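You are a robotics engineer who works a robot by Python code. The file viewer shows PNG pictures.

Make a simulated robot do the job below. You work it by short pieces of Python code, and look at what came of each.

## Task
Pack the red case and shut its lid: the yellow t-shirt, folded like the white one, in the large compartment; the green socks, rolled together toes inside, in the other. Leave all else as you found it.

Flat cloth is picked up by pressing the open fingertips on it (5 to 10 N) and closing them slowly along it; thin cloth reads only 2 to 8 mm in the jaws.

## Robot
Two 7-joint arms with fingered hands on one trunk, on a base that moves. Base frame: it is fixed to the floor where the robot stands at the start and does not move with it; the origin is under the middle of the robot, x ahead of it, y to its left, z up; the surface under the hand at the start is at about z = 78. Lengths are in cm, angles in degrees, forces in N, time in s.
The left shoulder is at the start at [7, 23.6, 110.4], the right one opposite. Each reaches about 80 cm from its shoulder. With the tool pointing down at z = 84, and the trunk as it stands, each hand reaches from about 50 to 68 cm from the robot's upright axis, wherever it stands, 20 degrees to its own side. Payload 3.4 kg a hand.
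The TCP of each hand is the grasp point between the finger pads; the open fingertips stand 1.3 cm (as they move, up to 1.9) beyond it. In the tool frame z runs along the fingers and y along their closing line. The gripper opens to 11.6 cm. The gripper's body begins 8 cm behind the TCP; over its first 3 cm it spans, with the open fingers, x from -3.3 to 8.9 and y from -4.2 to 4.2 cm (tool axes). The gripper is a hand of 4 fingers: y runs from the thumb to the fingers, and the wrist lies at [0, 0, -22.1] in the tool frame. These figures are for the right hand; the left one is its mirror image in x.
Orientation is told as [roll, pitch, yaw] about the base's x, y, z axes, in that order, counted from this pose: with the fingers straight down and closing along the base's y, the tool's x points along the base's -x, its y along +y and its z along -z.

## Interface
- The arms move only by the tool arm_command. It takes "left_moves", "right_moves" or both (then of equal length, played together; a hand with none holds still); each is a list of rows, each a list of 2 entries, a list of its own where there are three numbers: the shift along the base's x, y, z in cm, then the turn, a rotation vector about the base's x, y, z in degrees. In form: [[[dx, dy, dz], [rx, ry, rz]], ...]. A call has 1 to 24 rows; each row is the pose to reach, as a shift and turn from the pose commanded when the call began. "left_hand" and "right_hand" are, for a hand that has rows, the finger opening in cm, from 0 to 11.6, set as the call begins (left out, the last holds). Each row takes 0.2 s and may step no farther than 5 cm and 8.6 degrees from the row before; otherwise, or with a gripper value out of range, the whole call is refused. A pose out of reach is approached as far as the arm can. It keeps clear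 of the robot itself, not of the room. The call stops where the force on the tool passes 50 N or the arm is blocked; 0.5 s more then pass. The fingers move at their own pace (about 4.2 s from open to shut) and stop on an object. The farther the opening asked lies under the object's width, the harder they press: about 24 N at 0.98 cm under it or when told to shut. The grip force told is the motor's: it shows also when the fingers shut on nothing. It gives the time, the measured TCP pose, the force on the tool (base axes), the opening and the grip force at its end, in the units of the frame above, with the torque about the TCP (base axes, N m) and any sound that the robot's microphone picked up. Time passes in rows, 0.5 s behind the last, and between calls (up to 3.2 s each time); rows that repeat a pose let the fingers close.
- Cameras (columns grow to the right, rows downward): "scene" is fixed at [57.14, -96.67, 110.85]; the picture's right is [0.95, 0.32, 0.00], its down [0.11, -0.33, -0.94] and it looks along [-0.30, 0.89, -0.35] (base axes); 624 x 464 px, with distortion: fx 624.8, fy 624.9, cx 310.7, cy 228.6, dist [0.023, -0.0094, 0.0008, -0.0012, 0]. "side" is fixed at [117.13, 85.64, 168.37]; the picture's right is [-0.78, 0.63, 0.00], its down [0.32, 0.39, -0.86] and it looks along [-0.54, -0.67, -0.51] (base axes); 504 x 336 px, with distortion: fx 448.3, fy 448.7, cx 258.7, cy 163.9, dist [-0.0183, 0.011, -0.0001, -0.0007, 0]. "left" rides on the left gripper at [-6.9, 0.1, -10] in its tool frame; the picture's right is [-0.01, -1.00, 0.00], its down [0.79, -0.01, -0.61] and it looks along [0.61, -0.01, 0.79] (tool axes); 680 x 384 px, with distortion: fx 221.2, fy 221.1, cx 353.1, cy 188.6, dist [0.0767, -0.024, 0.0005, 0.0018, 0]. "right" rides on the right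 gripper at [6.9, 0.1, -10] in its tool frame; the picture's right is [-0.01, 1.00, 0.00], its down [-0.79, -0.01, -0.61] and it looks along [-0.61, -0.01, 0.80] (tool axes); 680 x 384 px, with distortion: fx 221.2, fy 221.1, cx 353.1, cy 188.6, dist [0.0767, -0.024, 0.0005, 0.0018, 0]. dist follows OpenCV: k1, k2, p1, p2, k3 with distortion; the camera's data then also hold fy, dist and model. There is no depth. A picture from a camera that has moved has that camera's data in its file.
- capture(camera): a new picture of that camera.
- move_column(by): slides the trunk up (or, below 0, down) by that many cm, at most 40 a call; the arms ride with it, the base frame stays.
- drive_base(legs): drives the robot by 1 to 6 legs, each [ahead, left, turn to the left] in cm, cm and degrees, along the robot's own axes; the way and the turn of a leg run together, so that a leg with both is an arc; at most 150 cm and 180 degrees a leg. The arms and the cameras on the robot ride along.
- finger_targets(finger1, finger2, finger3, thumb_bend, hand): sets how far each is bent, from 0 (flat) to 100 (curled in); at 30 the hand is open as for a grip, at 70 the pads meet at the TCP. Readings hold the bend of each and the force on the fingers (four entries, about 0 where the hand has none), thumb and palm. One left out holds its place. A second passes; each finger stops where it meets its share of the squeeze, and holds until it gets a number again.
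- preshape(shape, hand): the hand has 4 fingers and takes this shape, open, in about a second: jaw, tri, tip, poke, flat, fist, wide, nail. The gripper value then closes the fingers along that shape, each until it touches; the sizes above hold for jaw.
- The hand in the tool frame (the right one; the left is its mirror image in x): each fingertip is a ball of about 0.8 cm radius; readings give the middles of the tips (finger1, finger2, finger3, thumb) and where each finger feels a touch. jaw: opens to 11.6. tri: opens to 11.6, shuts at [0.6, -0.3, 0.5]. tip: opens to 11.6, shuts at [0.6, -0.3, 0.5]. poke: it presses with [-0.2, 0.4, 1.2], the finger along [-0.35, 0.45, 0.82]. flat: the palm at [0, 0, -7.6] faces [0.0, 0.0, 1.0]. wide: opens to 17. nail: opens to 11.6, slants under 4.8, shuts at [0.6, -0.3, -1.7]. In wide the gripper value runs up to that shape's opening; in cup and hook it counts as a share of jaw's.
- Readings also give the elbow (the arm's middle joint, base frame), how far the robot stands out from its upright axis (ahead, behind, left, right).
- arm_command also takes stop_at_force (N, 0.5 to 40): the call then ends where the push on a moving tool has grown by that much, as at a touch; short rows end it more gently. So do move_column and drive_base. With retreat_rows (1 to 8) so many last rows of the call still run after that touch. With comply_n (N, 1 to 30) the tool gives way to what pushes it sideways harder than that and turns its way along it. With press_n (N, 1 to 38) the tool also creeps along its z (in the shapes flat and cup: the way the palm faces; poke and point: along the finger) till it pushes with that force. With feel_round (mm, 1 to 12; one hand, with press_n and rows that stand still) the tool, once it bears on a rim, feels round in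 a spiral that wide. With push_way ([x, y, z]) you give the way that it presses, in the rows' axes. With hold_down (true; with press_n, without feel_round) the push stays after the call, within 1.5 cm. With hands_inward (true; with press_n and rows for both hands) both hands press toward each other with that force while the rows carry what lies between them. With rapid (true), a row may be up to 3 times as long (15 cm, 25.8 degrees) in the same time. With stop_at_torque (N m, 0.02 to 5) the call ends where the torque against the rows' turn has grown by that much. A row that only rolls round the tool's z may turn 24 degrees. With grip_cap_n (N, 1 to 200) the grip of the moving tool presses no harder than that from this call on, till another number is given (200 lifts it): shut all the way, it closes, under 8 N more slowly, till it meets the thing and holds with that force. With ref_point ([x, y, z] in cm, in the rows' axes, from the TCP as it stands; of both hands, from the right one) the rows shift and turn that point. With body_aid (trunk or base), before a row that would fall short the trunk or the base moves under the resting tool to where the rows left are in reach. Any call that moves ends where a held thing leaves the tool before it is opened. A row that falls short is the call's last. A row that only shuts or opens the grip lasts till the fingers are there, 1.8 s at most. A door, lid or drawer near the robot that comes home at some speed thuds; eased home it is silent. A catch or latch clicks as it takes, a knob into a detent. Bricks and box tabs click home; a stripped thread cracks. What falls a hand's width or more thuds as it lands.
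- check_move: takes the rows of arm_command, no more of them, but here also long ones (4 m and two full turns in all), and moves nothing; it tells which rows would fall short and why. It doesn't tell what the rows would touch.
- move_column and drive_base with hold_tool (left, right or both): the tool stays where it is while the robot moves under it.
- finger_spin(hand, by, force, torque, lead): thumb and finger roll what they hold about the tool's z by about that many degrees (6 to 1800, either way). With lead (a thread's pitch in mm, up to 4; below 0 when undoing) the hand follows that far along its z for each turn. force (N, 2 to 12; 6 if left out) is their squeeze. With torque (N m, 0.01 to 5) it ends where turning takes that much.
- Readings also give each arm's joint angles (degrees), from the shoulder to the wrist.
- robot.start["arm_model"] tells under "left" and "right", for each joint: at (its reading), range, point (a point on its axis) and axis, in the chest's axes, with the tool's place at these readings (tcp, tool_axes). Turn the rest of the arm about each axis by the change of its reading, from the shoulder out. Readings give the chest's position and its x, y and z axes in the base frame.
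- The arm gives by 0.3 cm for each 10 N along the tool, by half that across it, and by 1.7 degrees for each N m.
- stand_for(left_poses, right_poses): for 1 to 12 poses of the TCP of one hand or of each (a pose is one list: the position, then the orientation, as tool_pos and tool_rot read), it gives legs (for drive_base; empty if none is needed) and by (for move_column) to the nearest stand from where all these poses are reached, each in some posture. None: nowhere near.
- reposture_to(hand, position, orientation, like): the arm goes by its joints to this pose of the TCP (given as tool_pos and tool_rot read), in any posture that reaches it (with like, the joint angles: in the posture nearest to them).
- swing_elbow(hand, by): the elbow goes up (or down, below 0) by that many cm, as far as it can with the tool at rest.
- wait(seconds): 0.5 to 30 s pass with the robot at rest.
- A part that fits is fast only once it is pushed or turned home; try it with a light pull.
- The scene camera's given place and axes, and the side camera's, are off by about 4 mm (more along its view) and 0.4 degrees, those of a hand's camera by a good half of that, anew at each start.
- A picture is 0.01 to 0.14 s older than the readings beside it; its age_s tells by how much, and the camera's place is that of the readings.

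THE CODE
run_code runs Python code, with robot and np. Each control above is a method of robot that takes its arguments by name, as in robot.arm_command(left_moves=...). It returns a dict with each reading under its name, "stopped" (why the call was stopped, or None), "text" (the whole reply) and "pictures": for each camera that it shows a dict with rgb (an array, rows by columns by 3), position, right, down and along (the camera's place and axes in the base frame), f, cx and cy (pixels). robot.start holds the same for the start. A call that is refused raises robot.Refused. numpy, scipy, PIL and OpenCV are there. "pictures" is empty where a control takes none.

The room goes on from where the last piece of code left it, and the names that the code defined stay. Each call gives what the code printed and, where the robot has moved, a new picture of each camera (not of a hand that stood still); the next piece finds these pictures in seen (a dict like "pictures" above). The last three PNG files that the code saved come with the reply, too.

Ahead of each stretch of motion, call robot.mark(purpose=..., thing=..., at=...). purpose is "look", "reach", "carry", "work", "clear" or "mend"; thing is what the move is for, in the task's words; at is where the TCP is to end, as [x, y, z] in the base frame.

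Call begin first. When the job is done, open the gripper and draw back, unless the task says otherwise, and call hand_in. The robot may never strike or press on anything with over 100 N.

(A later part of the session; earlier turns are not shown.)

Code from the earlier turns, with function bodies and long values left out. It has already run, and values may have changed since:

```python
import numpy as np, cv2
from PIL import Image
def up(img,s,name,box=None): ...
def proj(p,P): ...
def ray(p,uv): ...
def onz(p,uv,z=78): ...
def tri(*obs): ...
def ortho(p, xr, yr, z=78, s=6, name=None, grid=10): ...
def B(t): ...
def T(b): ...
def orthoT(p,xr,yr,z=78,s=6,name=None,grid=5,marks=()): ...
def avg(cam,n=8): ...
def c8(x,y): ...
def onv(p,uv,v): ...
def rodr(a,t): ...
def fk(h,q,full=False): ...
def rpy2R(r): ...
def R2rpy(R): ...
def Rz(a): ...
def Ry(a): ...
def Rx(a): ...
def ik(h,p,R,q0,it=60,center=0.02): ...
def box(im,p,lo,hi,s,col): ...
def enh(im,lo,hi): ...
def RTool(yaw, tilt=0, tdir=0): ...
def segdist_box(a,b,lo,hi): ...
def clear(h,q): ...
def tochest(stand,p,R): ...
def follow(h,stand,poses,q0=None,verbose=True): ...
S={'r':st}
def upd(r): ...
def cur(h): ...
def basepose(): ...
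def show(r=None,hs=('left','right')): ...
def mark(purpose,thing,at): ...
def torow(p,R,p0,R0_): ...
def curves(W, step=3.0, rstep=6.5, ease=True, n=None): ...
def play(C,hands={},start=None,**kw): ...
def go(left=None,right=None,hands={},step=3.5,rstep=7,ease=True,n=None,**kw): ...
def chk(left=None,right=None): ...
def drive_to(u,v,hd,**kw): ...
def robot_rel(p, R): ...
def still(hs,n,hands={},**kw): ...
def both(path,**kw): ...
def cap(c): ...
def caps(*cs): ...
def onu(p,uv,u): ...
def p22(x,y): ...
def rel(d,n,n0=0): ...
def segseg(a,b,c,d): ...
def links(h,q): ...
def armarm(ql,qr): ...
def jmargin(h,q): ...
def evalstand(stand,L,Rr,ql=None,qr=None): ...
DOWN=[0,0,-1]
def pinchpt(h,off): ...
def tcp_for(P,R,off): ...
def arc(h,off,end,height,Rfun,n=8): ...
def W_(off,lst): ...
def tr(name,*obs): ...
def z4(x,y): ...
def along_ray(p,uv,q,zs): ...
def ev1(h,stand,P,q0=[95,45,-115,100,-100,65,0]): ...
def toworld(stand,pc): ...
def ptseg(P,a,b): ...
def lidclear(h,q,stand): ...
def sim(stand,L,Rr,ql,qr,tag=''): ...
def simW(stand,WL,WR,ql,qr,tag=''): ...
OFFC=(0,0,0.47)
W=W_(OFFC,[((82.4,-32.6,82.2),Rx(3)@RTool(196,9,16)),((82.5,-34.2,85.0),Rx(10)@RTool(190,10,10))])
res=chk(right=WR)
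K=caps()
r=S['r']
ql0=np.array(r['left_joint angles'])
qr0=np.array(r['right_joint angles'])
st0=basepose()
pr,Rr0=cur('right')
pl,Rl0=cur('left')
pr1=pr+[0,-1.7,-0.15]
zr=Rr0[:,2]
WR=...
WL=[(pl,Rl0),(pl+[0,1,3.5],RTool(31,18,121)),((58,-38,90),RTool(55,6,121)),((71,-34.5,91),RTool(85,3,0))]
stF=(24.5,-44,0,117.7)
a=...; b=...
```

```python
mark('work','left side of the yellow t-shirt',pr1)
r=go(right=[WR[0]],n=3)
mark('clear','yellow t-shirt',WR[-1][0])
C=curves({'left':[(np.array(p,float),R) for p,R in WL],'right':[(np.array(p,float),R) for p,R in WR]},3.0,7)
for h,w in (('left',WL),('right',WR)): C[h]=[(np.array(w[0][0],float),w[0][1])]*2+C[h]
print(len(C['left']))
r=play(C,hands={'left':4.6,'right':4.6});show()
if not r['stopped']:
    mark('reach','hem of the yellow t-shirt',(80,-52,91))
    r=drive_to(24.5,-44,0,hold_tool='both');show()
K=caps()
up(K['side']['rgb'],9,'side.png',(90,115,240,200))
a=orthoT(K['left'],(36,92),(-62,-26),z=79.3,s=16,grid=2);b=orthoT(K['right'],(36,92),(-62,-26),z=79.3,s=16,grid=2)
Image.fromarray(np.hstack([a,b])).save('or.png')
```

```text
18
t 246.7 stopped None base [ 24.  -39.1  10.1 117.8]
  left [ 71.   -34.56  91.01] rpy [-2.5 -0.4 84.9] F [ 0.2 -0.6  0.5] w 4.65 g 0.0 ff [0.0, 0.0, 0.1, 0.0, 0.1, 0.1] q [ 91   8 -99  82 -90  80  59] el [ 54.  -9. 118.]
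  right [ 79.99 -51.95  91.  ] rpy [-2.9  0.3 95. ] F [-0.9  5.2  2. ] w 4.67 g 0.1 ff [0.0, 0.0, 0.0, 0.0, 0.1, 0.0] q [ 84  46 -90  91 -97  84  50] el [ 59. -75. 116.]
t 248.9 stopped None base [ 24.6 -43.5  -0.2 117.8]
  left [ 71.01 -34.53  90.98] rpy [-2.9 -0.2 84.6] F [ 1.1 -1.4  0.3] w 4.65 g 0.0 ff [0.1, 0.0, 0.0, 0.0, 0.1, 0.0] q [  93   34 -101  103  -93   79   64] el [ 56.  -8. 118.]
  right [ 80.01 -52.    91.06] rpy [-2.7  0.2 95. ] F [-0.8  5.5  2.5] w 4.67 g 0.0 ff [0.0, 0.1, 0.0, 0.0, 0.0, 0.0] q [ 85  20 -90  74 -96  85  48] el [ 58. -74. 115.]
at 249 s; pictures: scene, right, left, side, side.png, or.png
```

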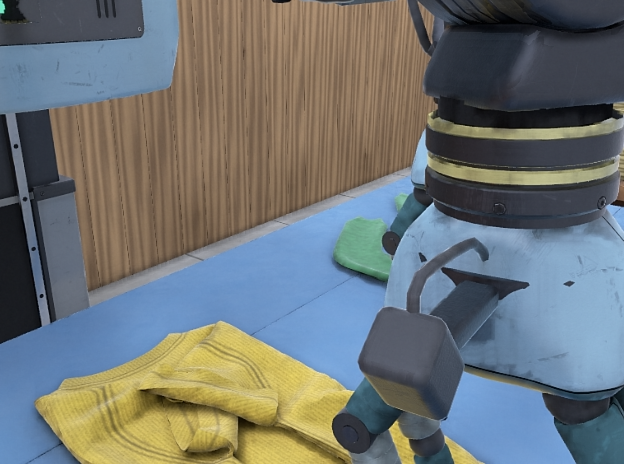

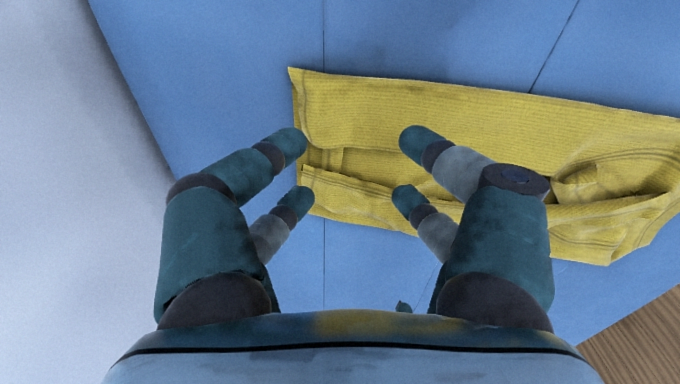

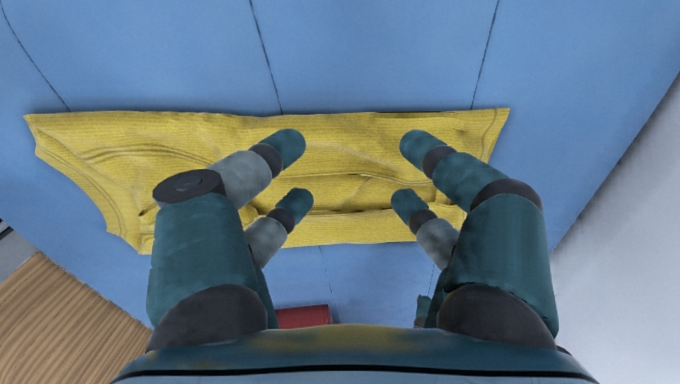

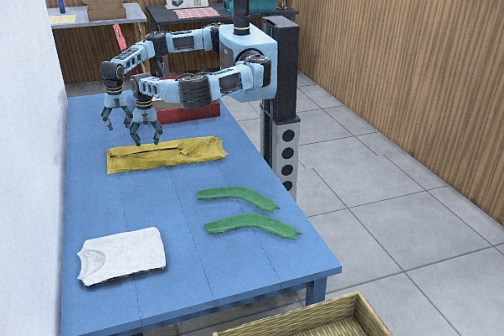

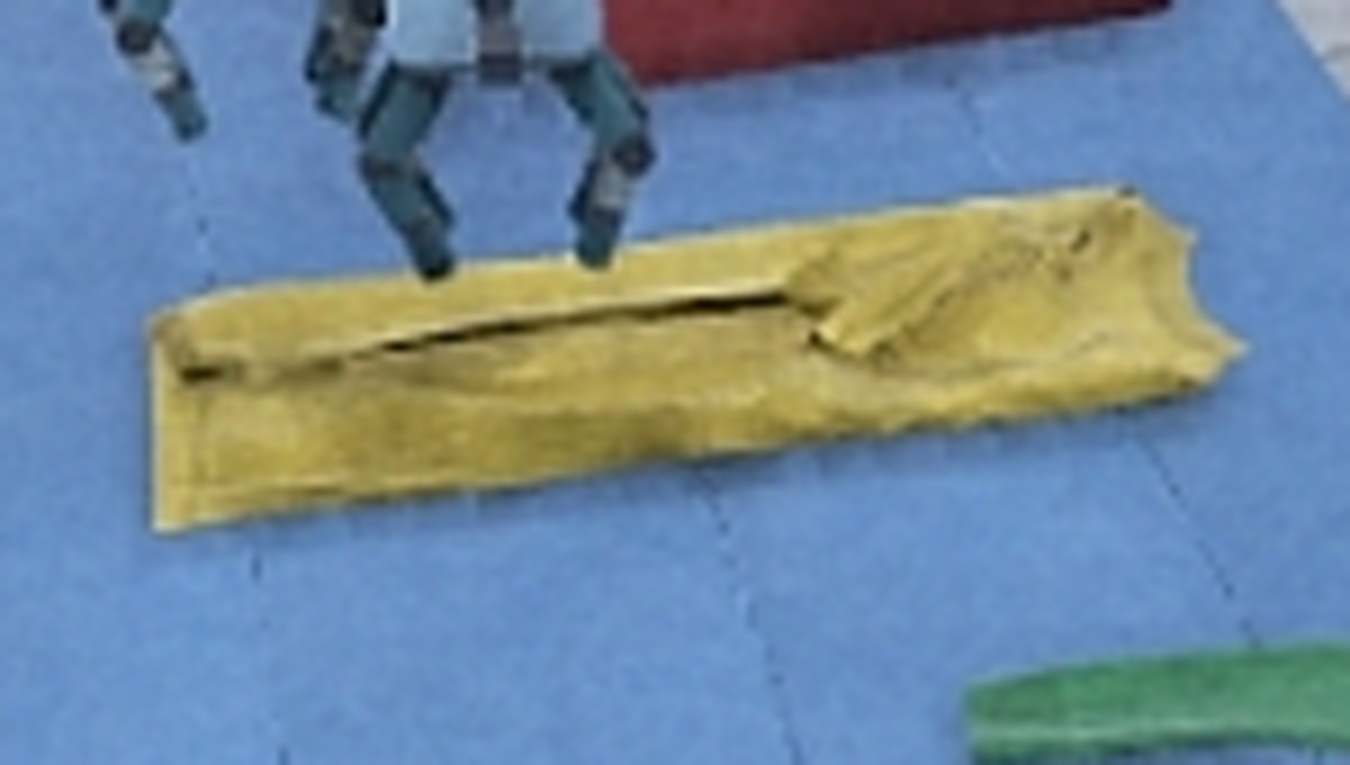

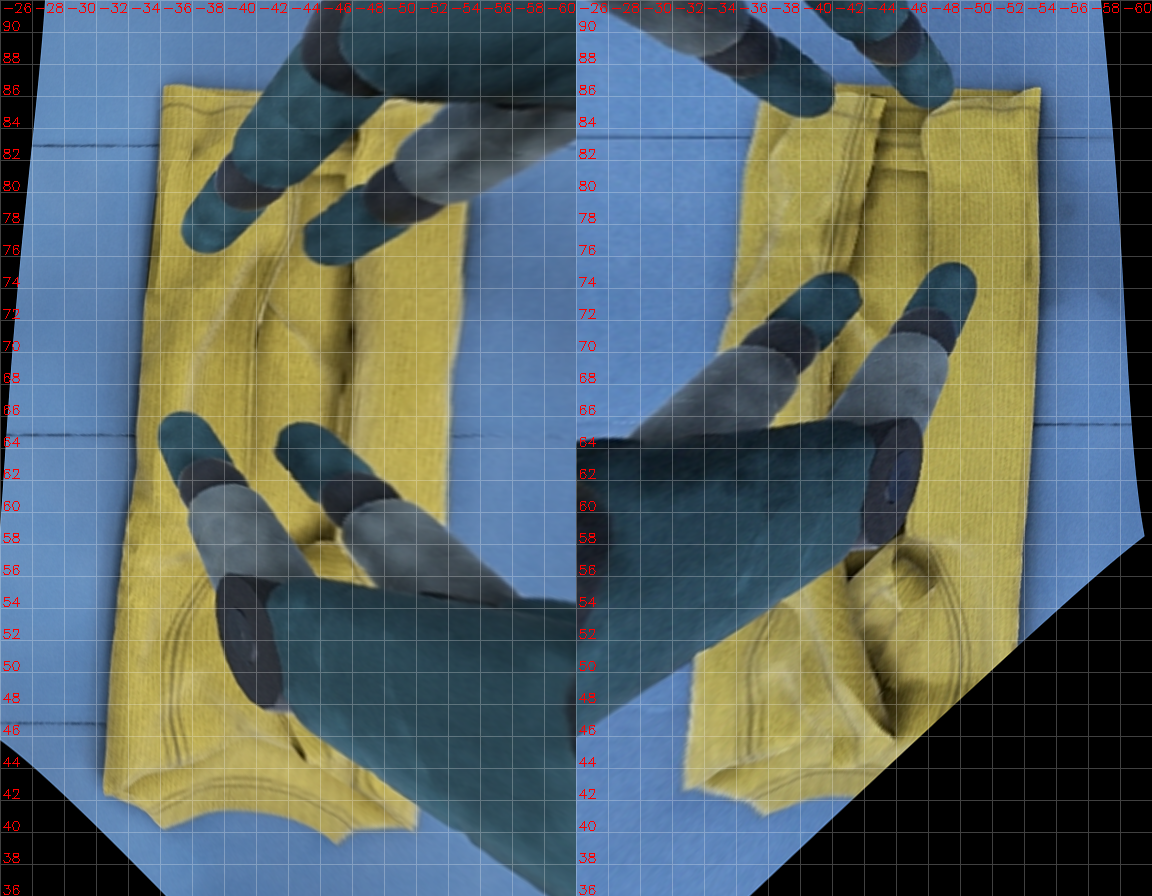

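```python
RL=RTool(90,3,-90);RR=RTool(90,3,90)
PL=np.array([82.7,-38.9,80.35]);PR=np.array([82.8,-52.4,80.35])
WL=[((80.5,-37.5,86.5),RL),(PL,RL)];WR=[((82.3,-52.4,86),RR),(PR,RR)]
r=S['r'];simW(basepose(),[cur('left')]+WL,[cur('right')]+WR,np.array(r['left_joint angles']),np.array(r['right_joint angles']))
res=chk(left=WL+[(PL-[0,0,1],RL)],right=WR+[(PR-[0,0,1],RR)])
if 'every row' in res['text']:
    mark('reach','hem of the yellow t-shirt',PR)
    r=go(left=WL,right=WR,hands={'left':4.0,'right':4.0},step=2.6);show()
K=caps()
a=orthoT(K['left'],(74,90),(-46,-32),z=79.0,s=45,grid=2);b=orthoT(K['right'],(74,90),(-59,-45),z=79.0,s=45,grid=2)
Image.fromarray(np.hstack([a,b])).save('or.png')
```

```text
err 0.0 0.0 chest 15.1 16.4 armarm 3.8 lid 5.0 33.6 q [ 74   3 -92  40 -96  74  38] [ 74  11 -92  47 -96  74  37]
every row is in reach
left fingertips at the last pose, as now bent (base frame): [[62.4, -61.7, 78.8], [61.2, -65.3, 79.1], [67.1, -67.4, 79.0], [68.4, -63.9, 78.8]]
right fingertips at the last pose, as now bent (base frame): [[56.8, -78.0, 78.7], [58.1, -74.4, 78.9], [64.0, -76.5, 78.9], [62.7, -80.0, 78.7]]
t 251.8 stopped None base [ 24.6 -43.5  -0.2 117.8]
  left [ 82.73 -39.    80.35] rpy [ 0.   2.8 90.1] F [ 0.6 -1.1  1.4] w 3.95 g 0.1 ff [0.0, 0.1, 0.0, 0.0, 0.0, 0.1] q [  77    5 -100   44  -89   72   40] el [ 59. -21. 111.]
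  right [ 82.83 -52.56  80.34] rpy [ 0.1 -2.9 90.2] F [-0.8  5.6  2.6] w 3.9 g 0.0 ff [0.1, 0.1, 0.0, 0.0, 0.0, 0.0] q [ 74  11 -92  49 -96  74  38] el [ 58. -70. 110.]
at 252 s; pictures: scene, right, left, side, or.png
```

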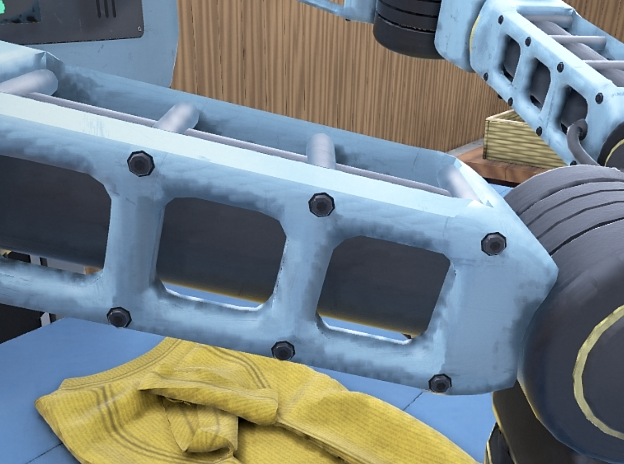

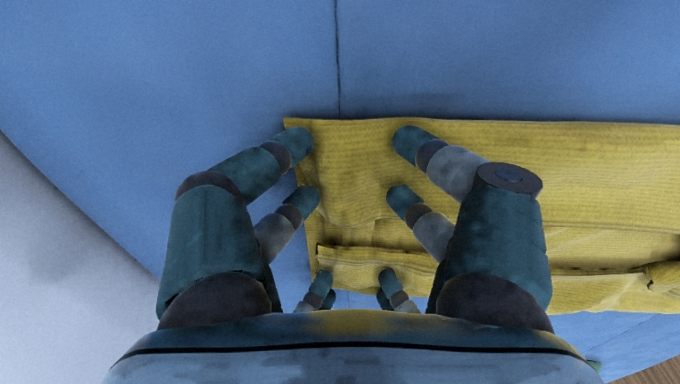

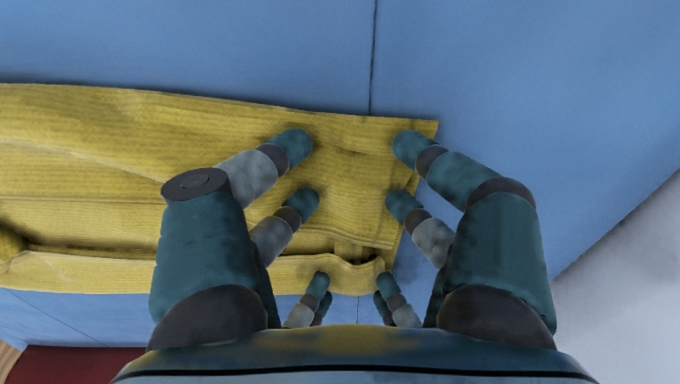

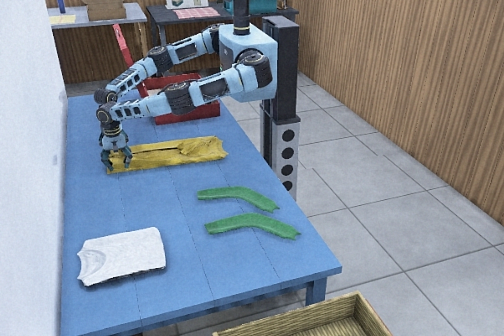

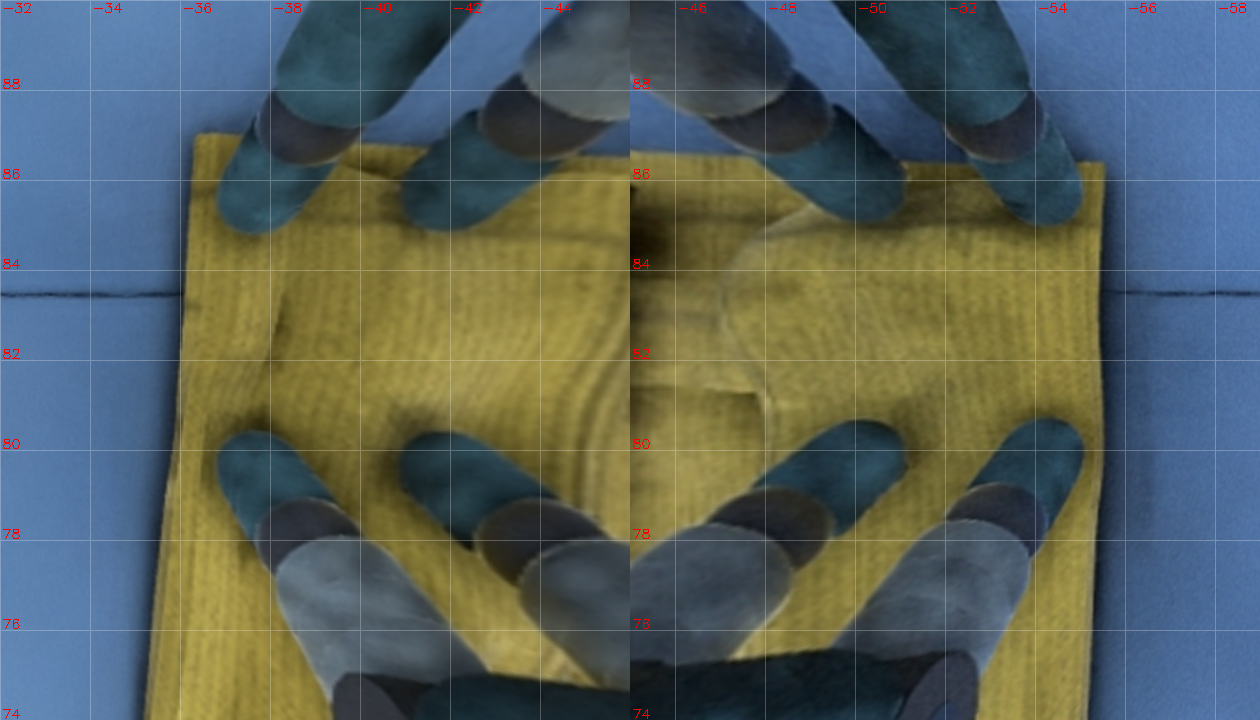

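```python
a=rel((0.15,0,-0.35),2);b=rel((-0.3,0,-0.35),2)
r=upd(robot.arm_command(left_moves=a+[a[-1]]*5,right_moves=b+[b[-1]]*5,press_n=9,push_way=DOWN));show()
a=rel((-1.6,0,0),6,1)
r=upd(robot.arm_command(left_moves=a+[a[-1]],right_moves=a+[a[-1]],left_hand=0.0,right_hand=0.0,press_n=9,push_way=DOWN));show()
K=caps()
Image.fromarray(np.hstack([cv2.resize(K[h]['rgb'][80:330,230:480],None,fx=3,fy=3,interpolation=cv2.INTER_CUBIC) for h in ('left','right')])).save('hands.png')
```

```text
t 253.8 stopped None base [ 24.6 -43.5  -0.2 117.8]
  left [ 82.79 -39.07  79.63] rpy [ 0.1  2.8 90. ] F [0.7 0.6 7.3] w 4.02 g 0.0 ff [0.1, 0.0, 0.1, 0.0, 0.0, 0.0] q [  76    3 -100   40  -89   71   39] el [ 58. -22. 111.]
  right [ 82.43 -52.52  79.65] rpy [ 0.2 -2.8 90.1] F [0.2 5.  8.2] w 4.07 g 0.1 ff [0.0, 0.1, 0.0, 0.0, 0.0, 0.1] q [ 74  11 -92  49 -97  74  38] el [ 58. -70. 110.]
t 257.5 stopped None base [ 24.6 -43.5  -0.2 117.8]
  left [ 81.33 -39.1   79.56] rpy [-0.2  2.7 90. ] F [ 3.8 -1.   9.1] w 0.4 g 23.8 ff [0.1, 0.0, 0.0, 0.0, 0.1, 0.1] q [  77    7 -100   50  -91   70   44] el [ 58. -20. 111.]
  right [ 80.95 -52.53  79.75] rpy [-0.3 -3.1 90.2] F [1.4 6.2 8.9] w 0.0 g 23.6 ff [0.1, 0.0, 0.0, 0.0, 0.0, 0.0] q [ 74  15 -93  58 -98  73  43] el [ 57. -72. 110.]
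at 257 s; pictures: scene, right, left, side, hands.png
```

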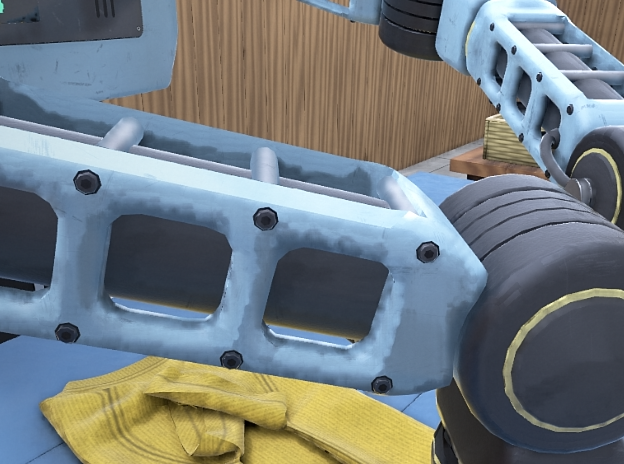

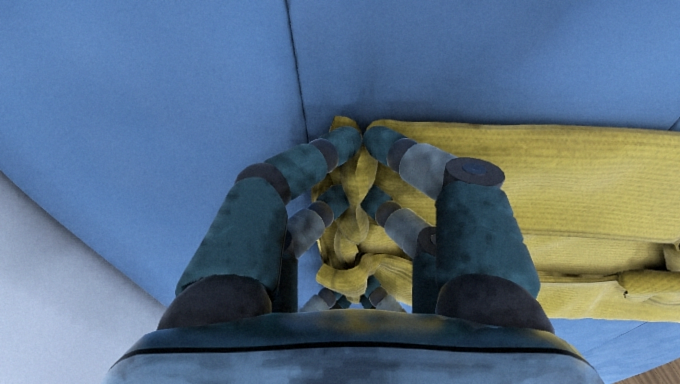

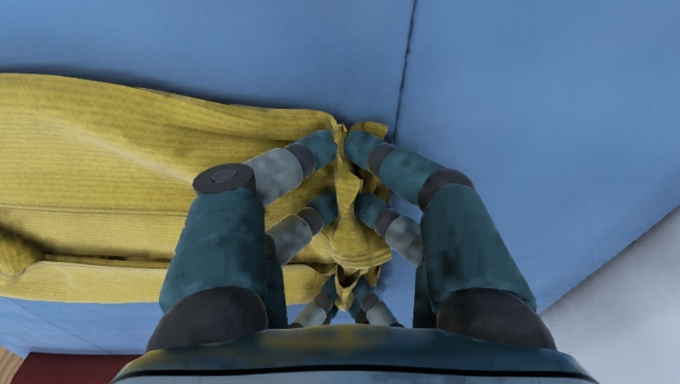

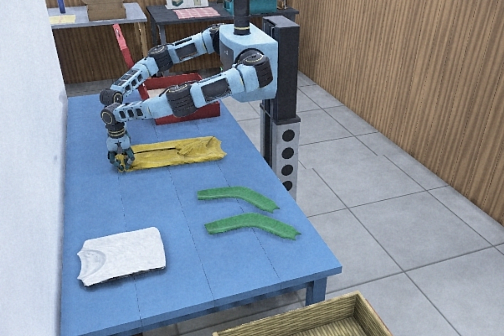

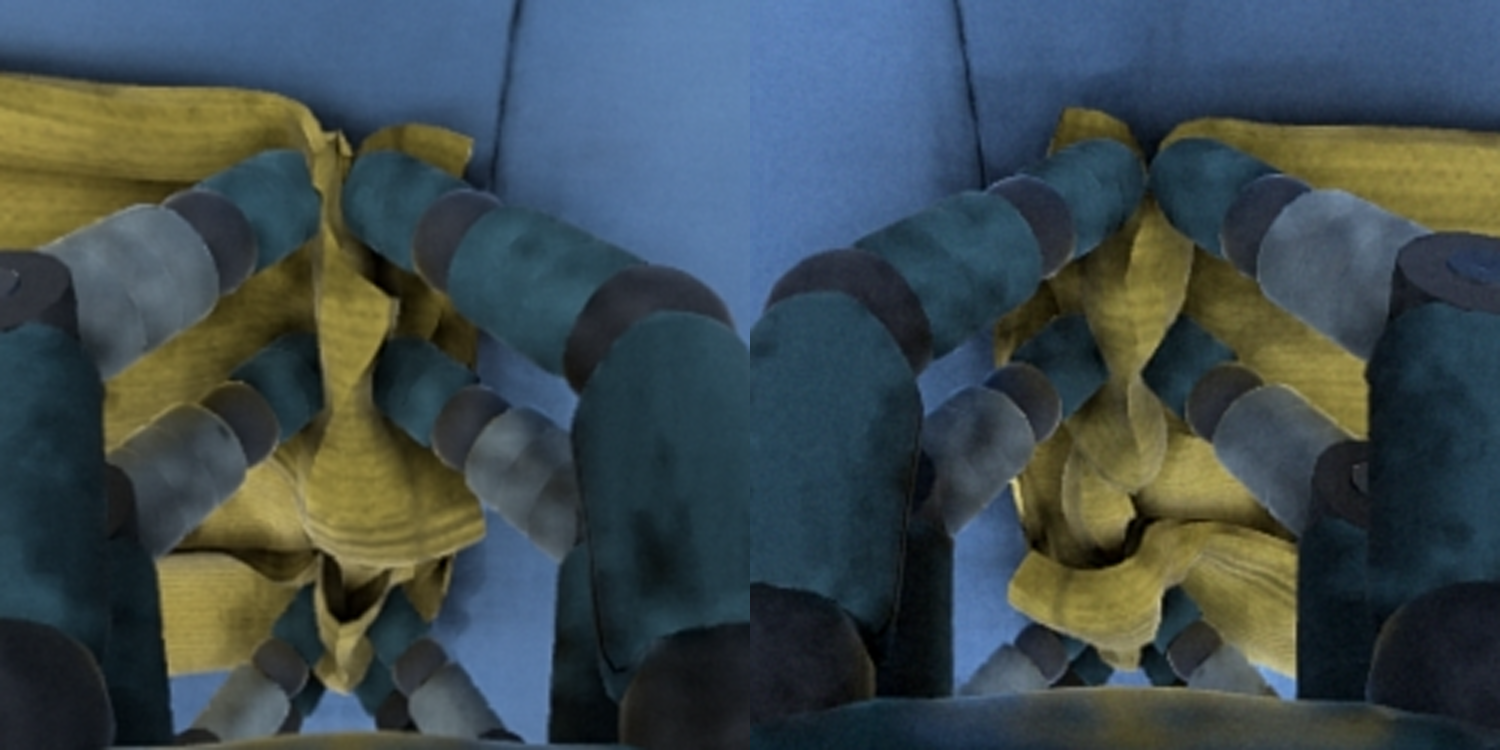

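```python
def RH(h,yaw,tilt,out=3): return Ry(-tilt)@RTool(yaw,out,-90 if h=='left' else 90)
print(RH('left',90,20)[:,2])
pl=cur('left')[0];pr=cur('right')[0]
WL=[((80.2,-39.0,83.5),RH('left',90,3)),((76,-38.6,90),RH('left',89,10)),((70.3,-38.2,94.6),RH('left',88,18))]
WR=[((79.8,-52.45,83.5),RH('right',90,3)),((75.4,-52.05,90),RH('right',89,10)),((69.5,-51.65,94.6),RH('right',88,18))]
res=chk(left=WL,right=WR)
if 'every row' in res['text']:
    mark('work','yellow t-shirt, half fold',WR[-1][0])
    r=go(left=WL,right=WR,step=2.2);show()
K=caps()
up(K['side']['rgb'],9,'side.png',(90,105,240,190))
Image.fromarray(np.vstack([cv2.resize(K[h]['rgb'],None,fx=1.6,fy=1.6,interpolation=cv2.INTER_CUBIC) for h in ('left','right')])).save('hands.png')
```

```text
[ 0.34155142 -0.05233596 -0.9384048 ]
every row is in reach
left fingertips at the last pose, as now bent (base frame): [[52.9, -57.3, 93.3], [51.6, -60.8, 93.8], [53.2, -61.5, 94.4], [54.4, -58.0, 93.9]]
right fingertips at the last pose, as now bent (base frame): [[46.4, -73.3, 93.3], [48.1, -69.9, 93.6], [49.6, -70.5, 94.1], [47.9, -73.8, 93.8]]
t 260.2 stopped None base [ 24.6 -43.5  -0.2 117.8]
  left [ 70.14 -38.12  94.29] rpy [-17.7   2.4  87.3] F [ 1.2 -0.2  0.6] w 0.35 g 24.8 ff [0.1, 0.0, 0.0, 0.1, 0.0, 0.1] q [  96   34 -100  116 -106   77   83] el [ 56.  -8. 120.]
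  right [ 69.42 -51.72  94.33] rpy [-17.8  -3.5  88.9] F [-0.5  5.   1.3] w 0.0 g 24.0 ff [0.0, 0.0, 0.1, 0.1, 0.0, 0.0] q [  86   38  -91  119 -111   83   84] el [ 55. -82. 116.]
at 260 s; pictures: scene, right, left, side, side.png, hands.png
```

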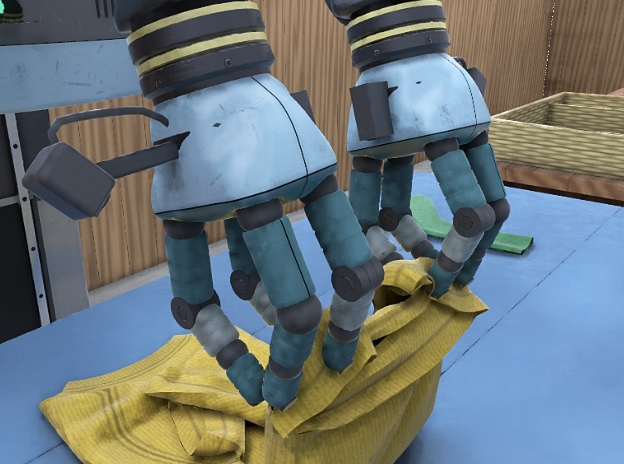

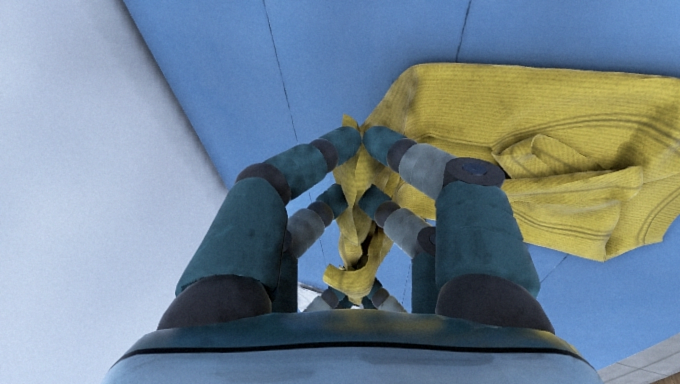

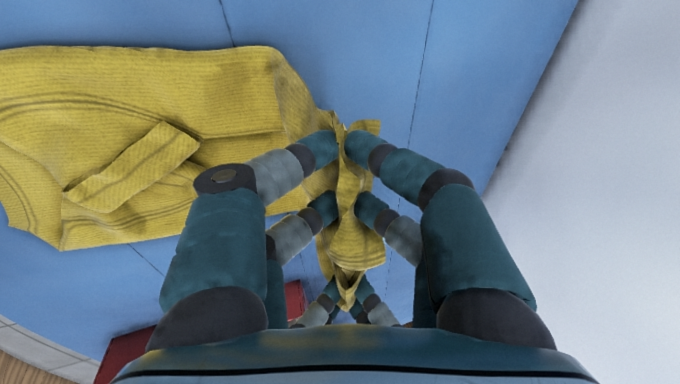

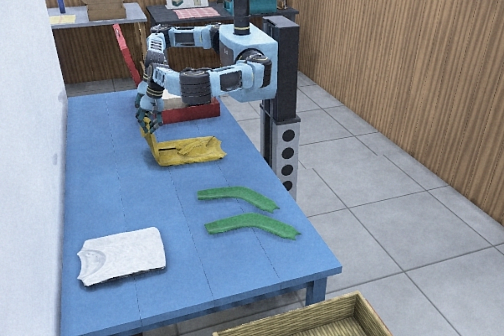

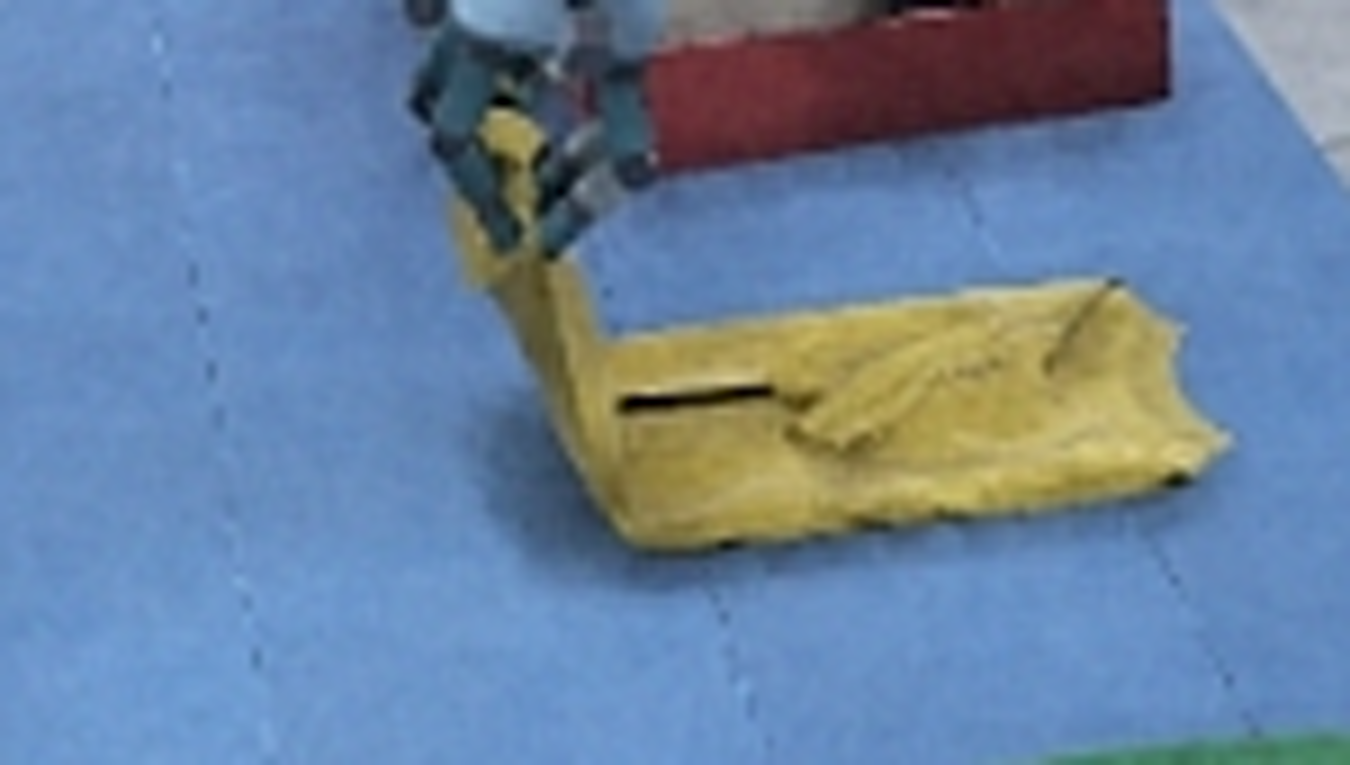

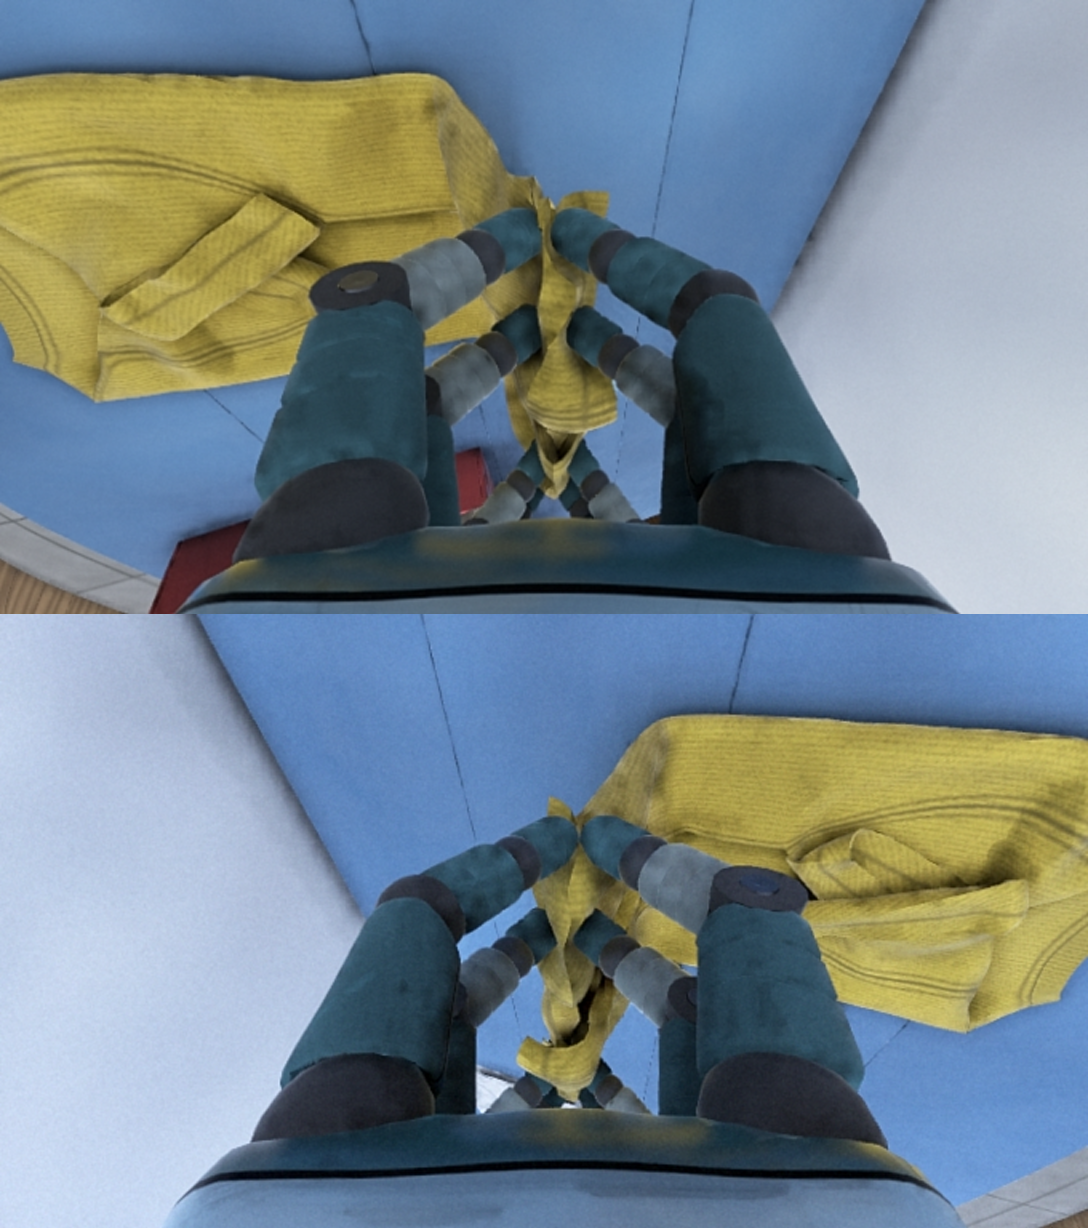

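```python
mark('work','yellow t-shirt, half fold',(46,-49.7,82.8))
r=drive_to(12,-42.6,0);show()
WL=[((52.3,-36.7,90.6),RH('left',85,28)),((48.9,-36.35,86.0),RH('left',83,36)),((47.7,-36.3,82.7),RH('left',82,40))]
WR=[((50.7,-50.1,90.6),RH('right',85,28)),((47.0,-49.7,86.0),RH('right',83,36)),((45.7,-49.65,82.7),RH('right',82,40))]
r=S['r'];simW(basepose(),[cur('left')]+WL,[cur('right')]+WR,np.array(r['left_joint angles']),np.array(r['right_joint angles']))
res=chk(left=WL,right=WR)
if 'every row' in res['text']:
    r=go(left=WL,right=WR,step=2.2);show()
K=caps()
up(K['side']['rgb'],9,'side.png',(90,105,240,190))
Image.fromarray(np.vstack([cv2.resize(K[h]['rgb'],None,fx=1.6,fy=1.6,interpolation=cv2.INTER_CUBIC) for h in ('left','right')])).save('hands.png')
up(K['scene']['rgb'],2,'scene.png')
```

```text
t 262.4 stopped None base [ 12.4 -42.6  -0.3 117.8]
  left [ 57.82 -37.03  94.24] rpy [-17.9   2.5  87.5] F [1.2 0.3 0.9] w 0.35 g 24.4 ff [0.0, 0.1, 0.0, 0.0, 0.1, 0.0] q [  96   34 -100  116 -106   76   83] el [ 44.  -6. 120.]
  right [ 57.12 -50.62  94.26] rpy [-17.6  -3.5  89.1] F [-0.6  4.7  2. ] w 0.0 g 24.1 ff [0.0, 0.0, 0.0, 0.1, 0.0, 0.0] q [  86   38  -91  119 -111   83   83] el [ 42. -81. 116.]
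 err 0.4 0.5 chest 3.5 1.9 armarm 3.5 lid 19.9 35.0 q [  93   15 -134  133 -153   83  129] [  90   17 -134  136 -156   87  145]
every row is in reach
left fingertips at the last pose, as now bent (base frame): [[33.0, -48.1, 81.6], [31.2, -51.5, 81.7], [32.4, -52.2, 83.0], [34.0, -48.8, 82.7]]
right fingertips at the last pose, as now bent (base frame): [[25.0, -63.4, 81.3], [26.8, -60.1, 82.0], [28.1, -60.8, 83.1], [26.2, -63.9, 82.3]]
t 265.1 stopped None base [ 12.4 -42.6  -0.3 117.8]
  left [ 47.59 -36.31  82.77] rpy [-40.   -2.9  81.8] F [1.1 0.9 0.6] w 0.33 g 23.6 ff [0.1, 0.1, 0.0, 0.1, 0.0, 0.1] q [  81   26 -126  134 -162   88  117] el [ 44. -10. 112.]
  right [ 45.65 -49.65  82.76] rpy [-39.3  -7.5  85.8] F [-0.3  4.1  1.4] w 0.0 g 24.4 ff [0.0, 0.1, 0.1, 0.0, 0.1, 0.1] q [  79   25 -127  137 -164   92  134] el [ 44. -76. 111.]
at 265 s; pictures: scene, right, left, side, side.png, hands.png, scene.png
```

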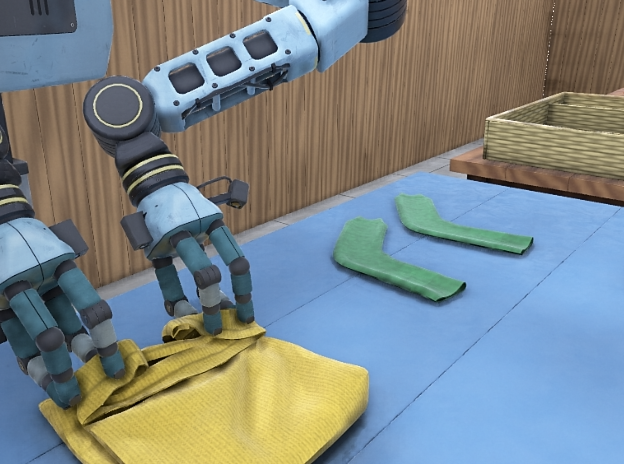

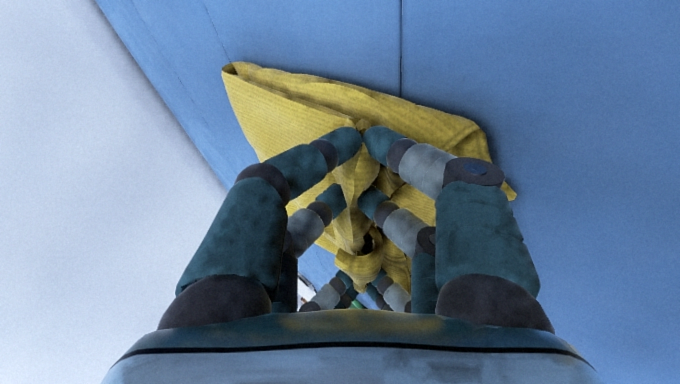

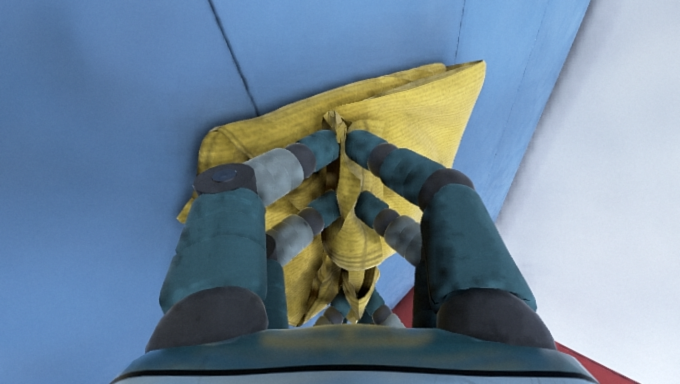

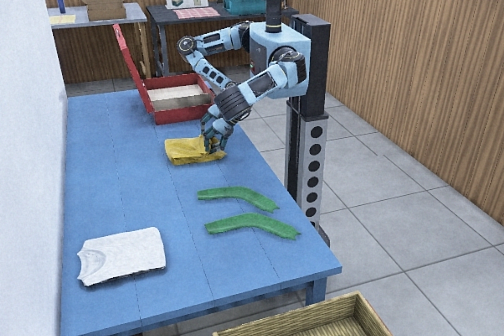

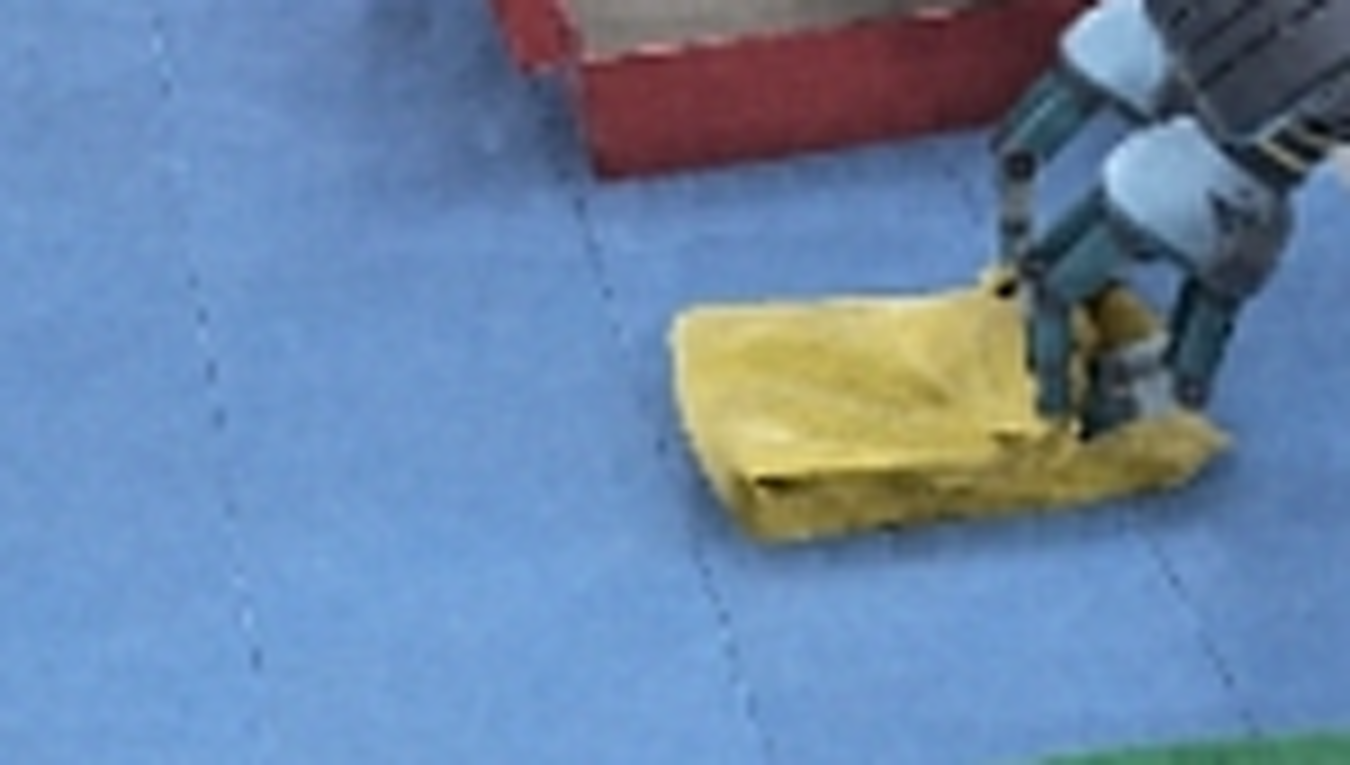

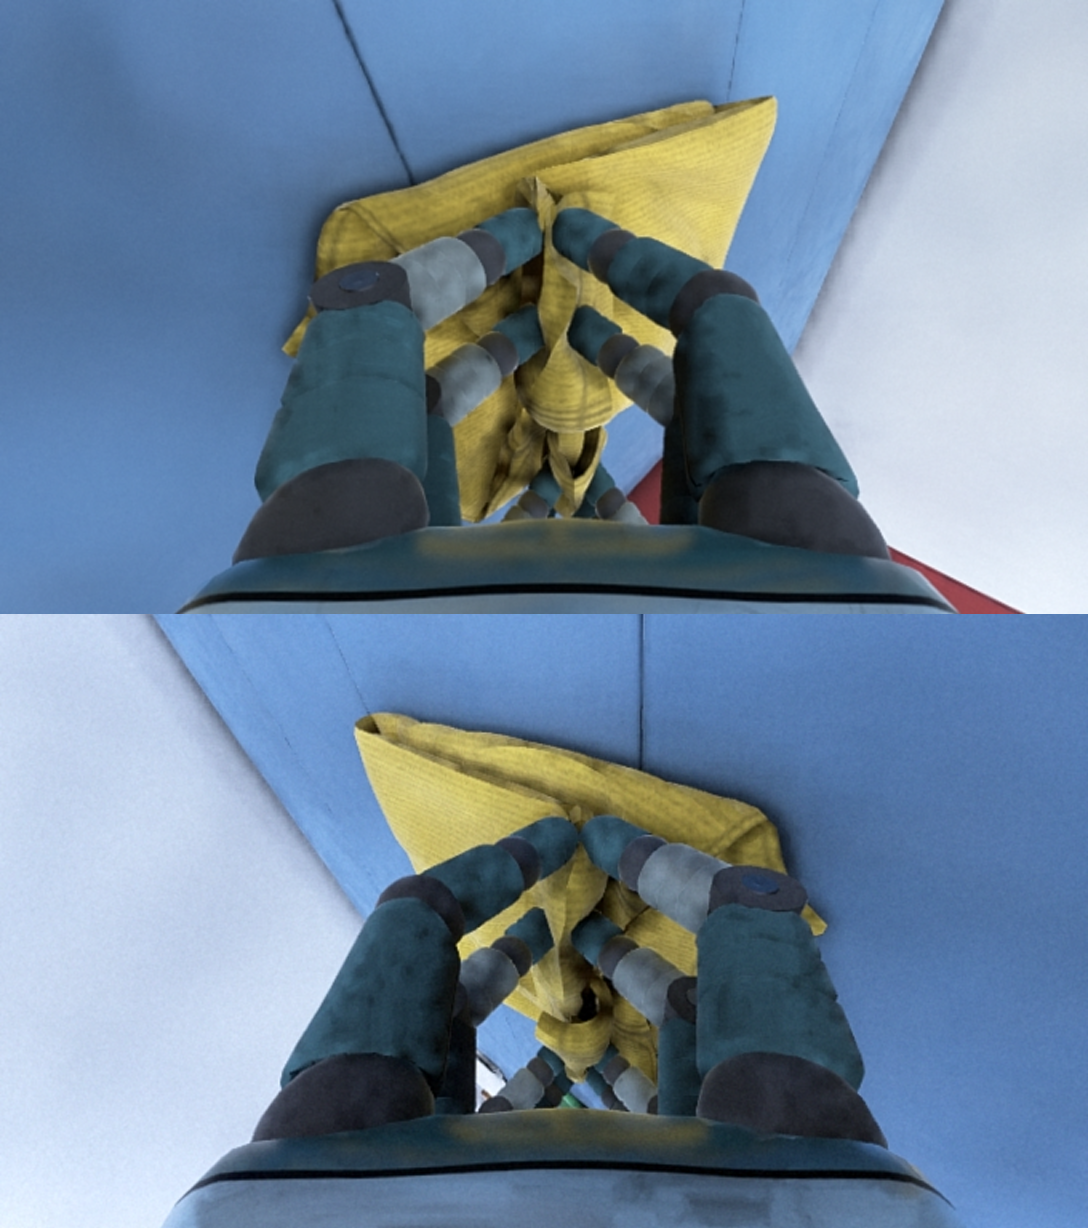

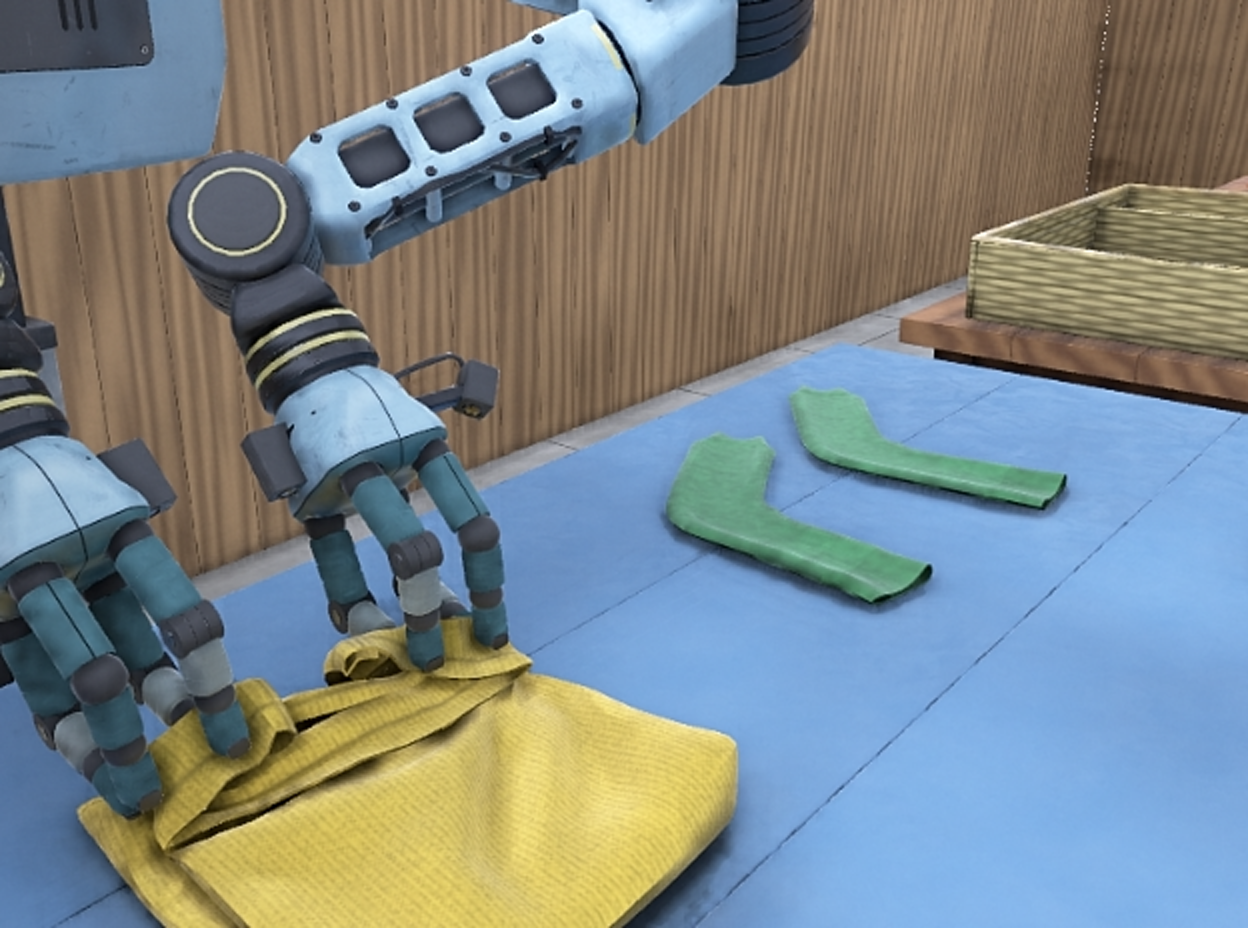

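```python
tr('fold left top',(K['scene'],(367,372)),(K['left'],(484,62)),(K['side'],(90+738/9,105+478/9)))
tr('fold right top',(K['right'],(223,70)),(K['side'],(90+678/9,105+315/9)))
print('fold left bottom',T(onz(K['left'],(444,65),78.8)),T(onz(K['side'],(90+765/9,105+540/9),78.4)))
print('fold right bottom',T(onz(K['right'],(236,63),78.8)))
print('shoulder left',T(onz(K['left'],(208,130),79.3)),' tip',T(onz(K['left'],(178,219),78.5)))
print('shoulder right',T(onz(K['right'],(478,122),79.3)),' tip',T(onz(K['right'],(515,198),78.5)), T(onz(K['scene'],(39,404),79.3)))
a=orthoT(K['left'],(36,70),(-58,-28),z=79.3,s=20,grid=2);b=orthoT(K['right'],(36,70),(-58,-28),z=79.3,s=20,grid=2)
Image.fromarray(np.hstack([a,b])).save('or.png')
print(T(K['left']['position']),T(K['right']['position']))
```

```text
fold left top [ 62.6 -34.5  81.8] [0.18, 0.27, 0.27]
fold right top [ 62.4 -53.8  80.2] [0.27, 0.27]
fold left bottom [[ 61.5824918  -34.54252425  78.8       ]] [[ 61.9477575  -35.07807094  78.4       ]]
fold right bottom [[ 61.82741987 -53.96382554  78.8       ]]
shoulder left [[ 42.79755015 -32.55246089  79.3       ]]  tip [[ 39.60096386 -36.28363467  78.5       ]]
shoulder right [[ 40.96691467 -52.16985796  79.3       ]]  tip [[ 38.72261721 -48.07849865  78.5       ]] [[ 41.68646365 -51.66355754  79.3       ]]
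[ 42.03908322 -28.95568998  90.73      ] [ 38.7017613  -57.08508888  89.51      ]
at 265 s; pictures: or.png
```

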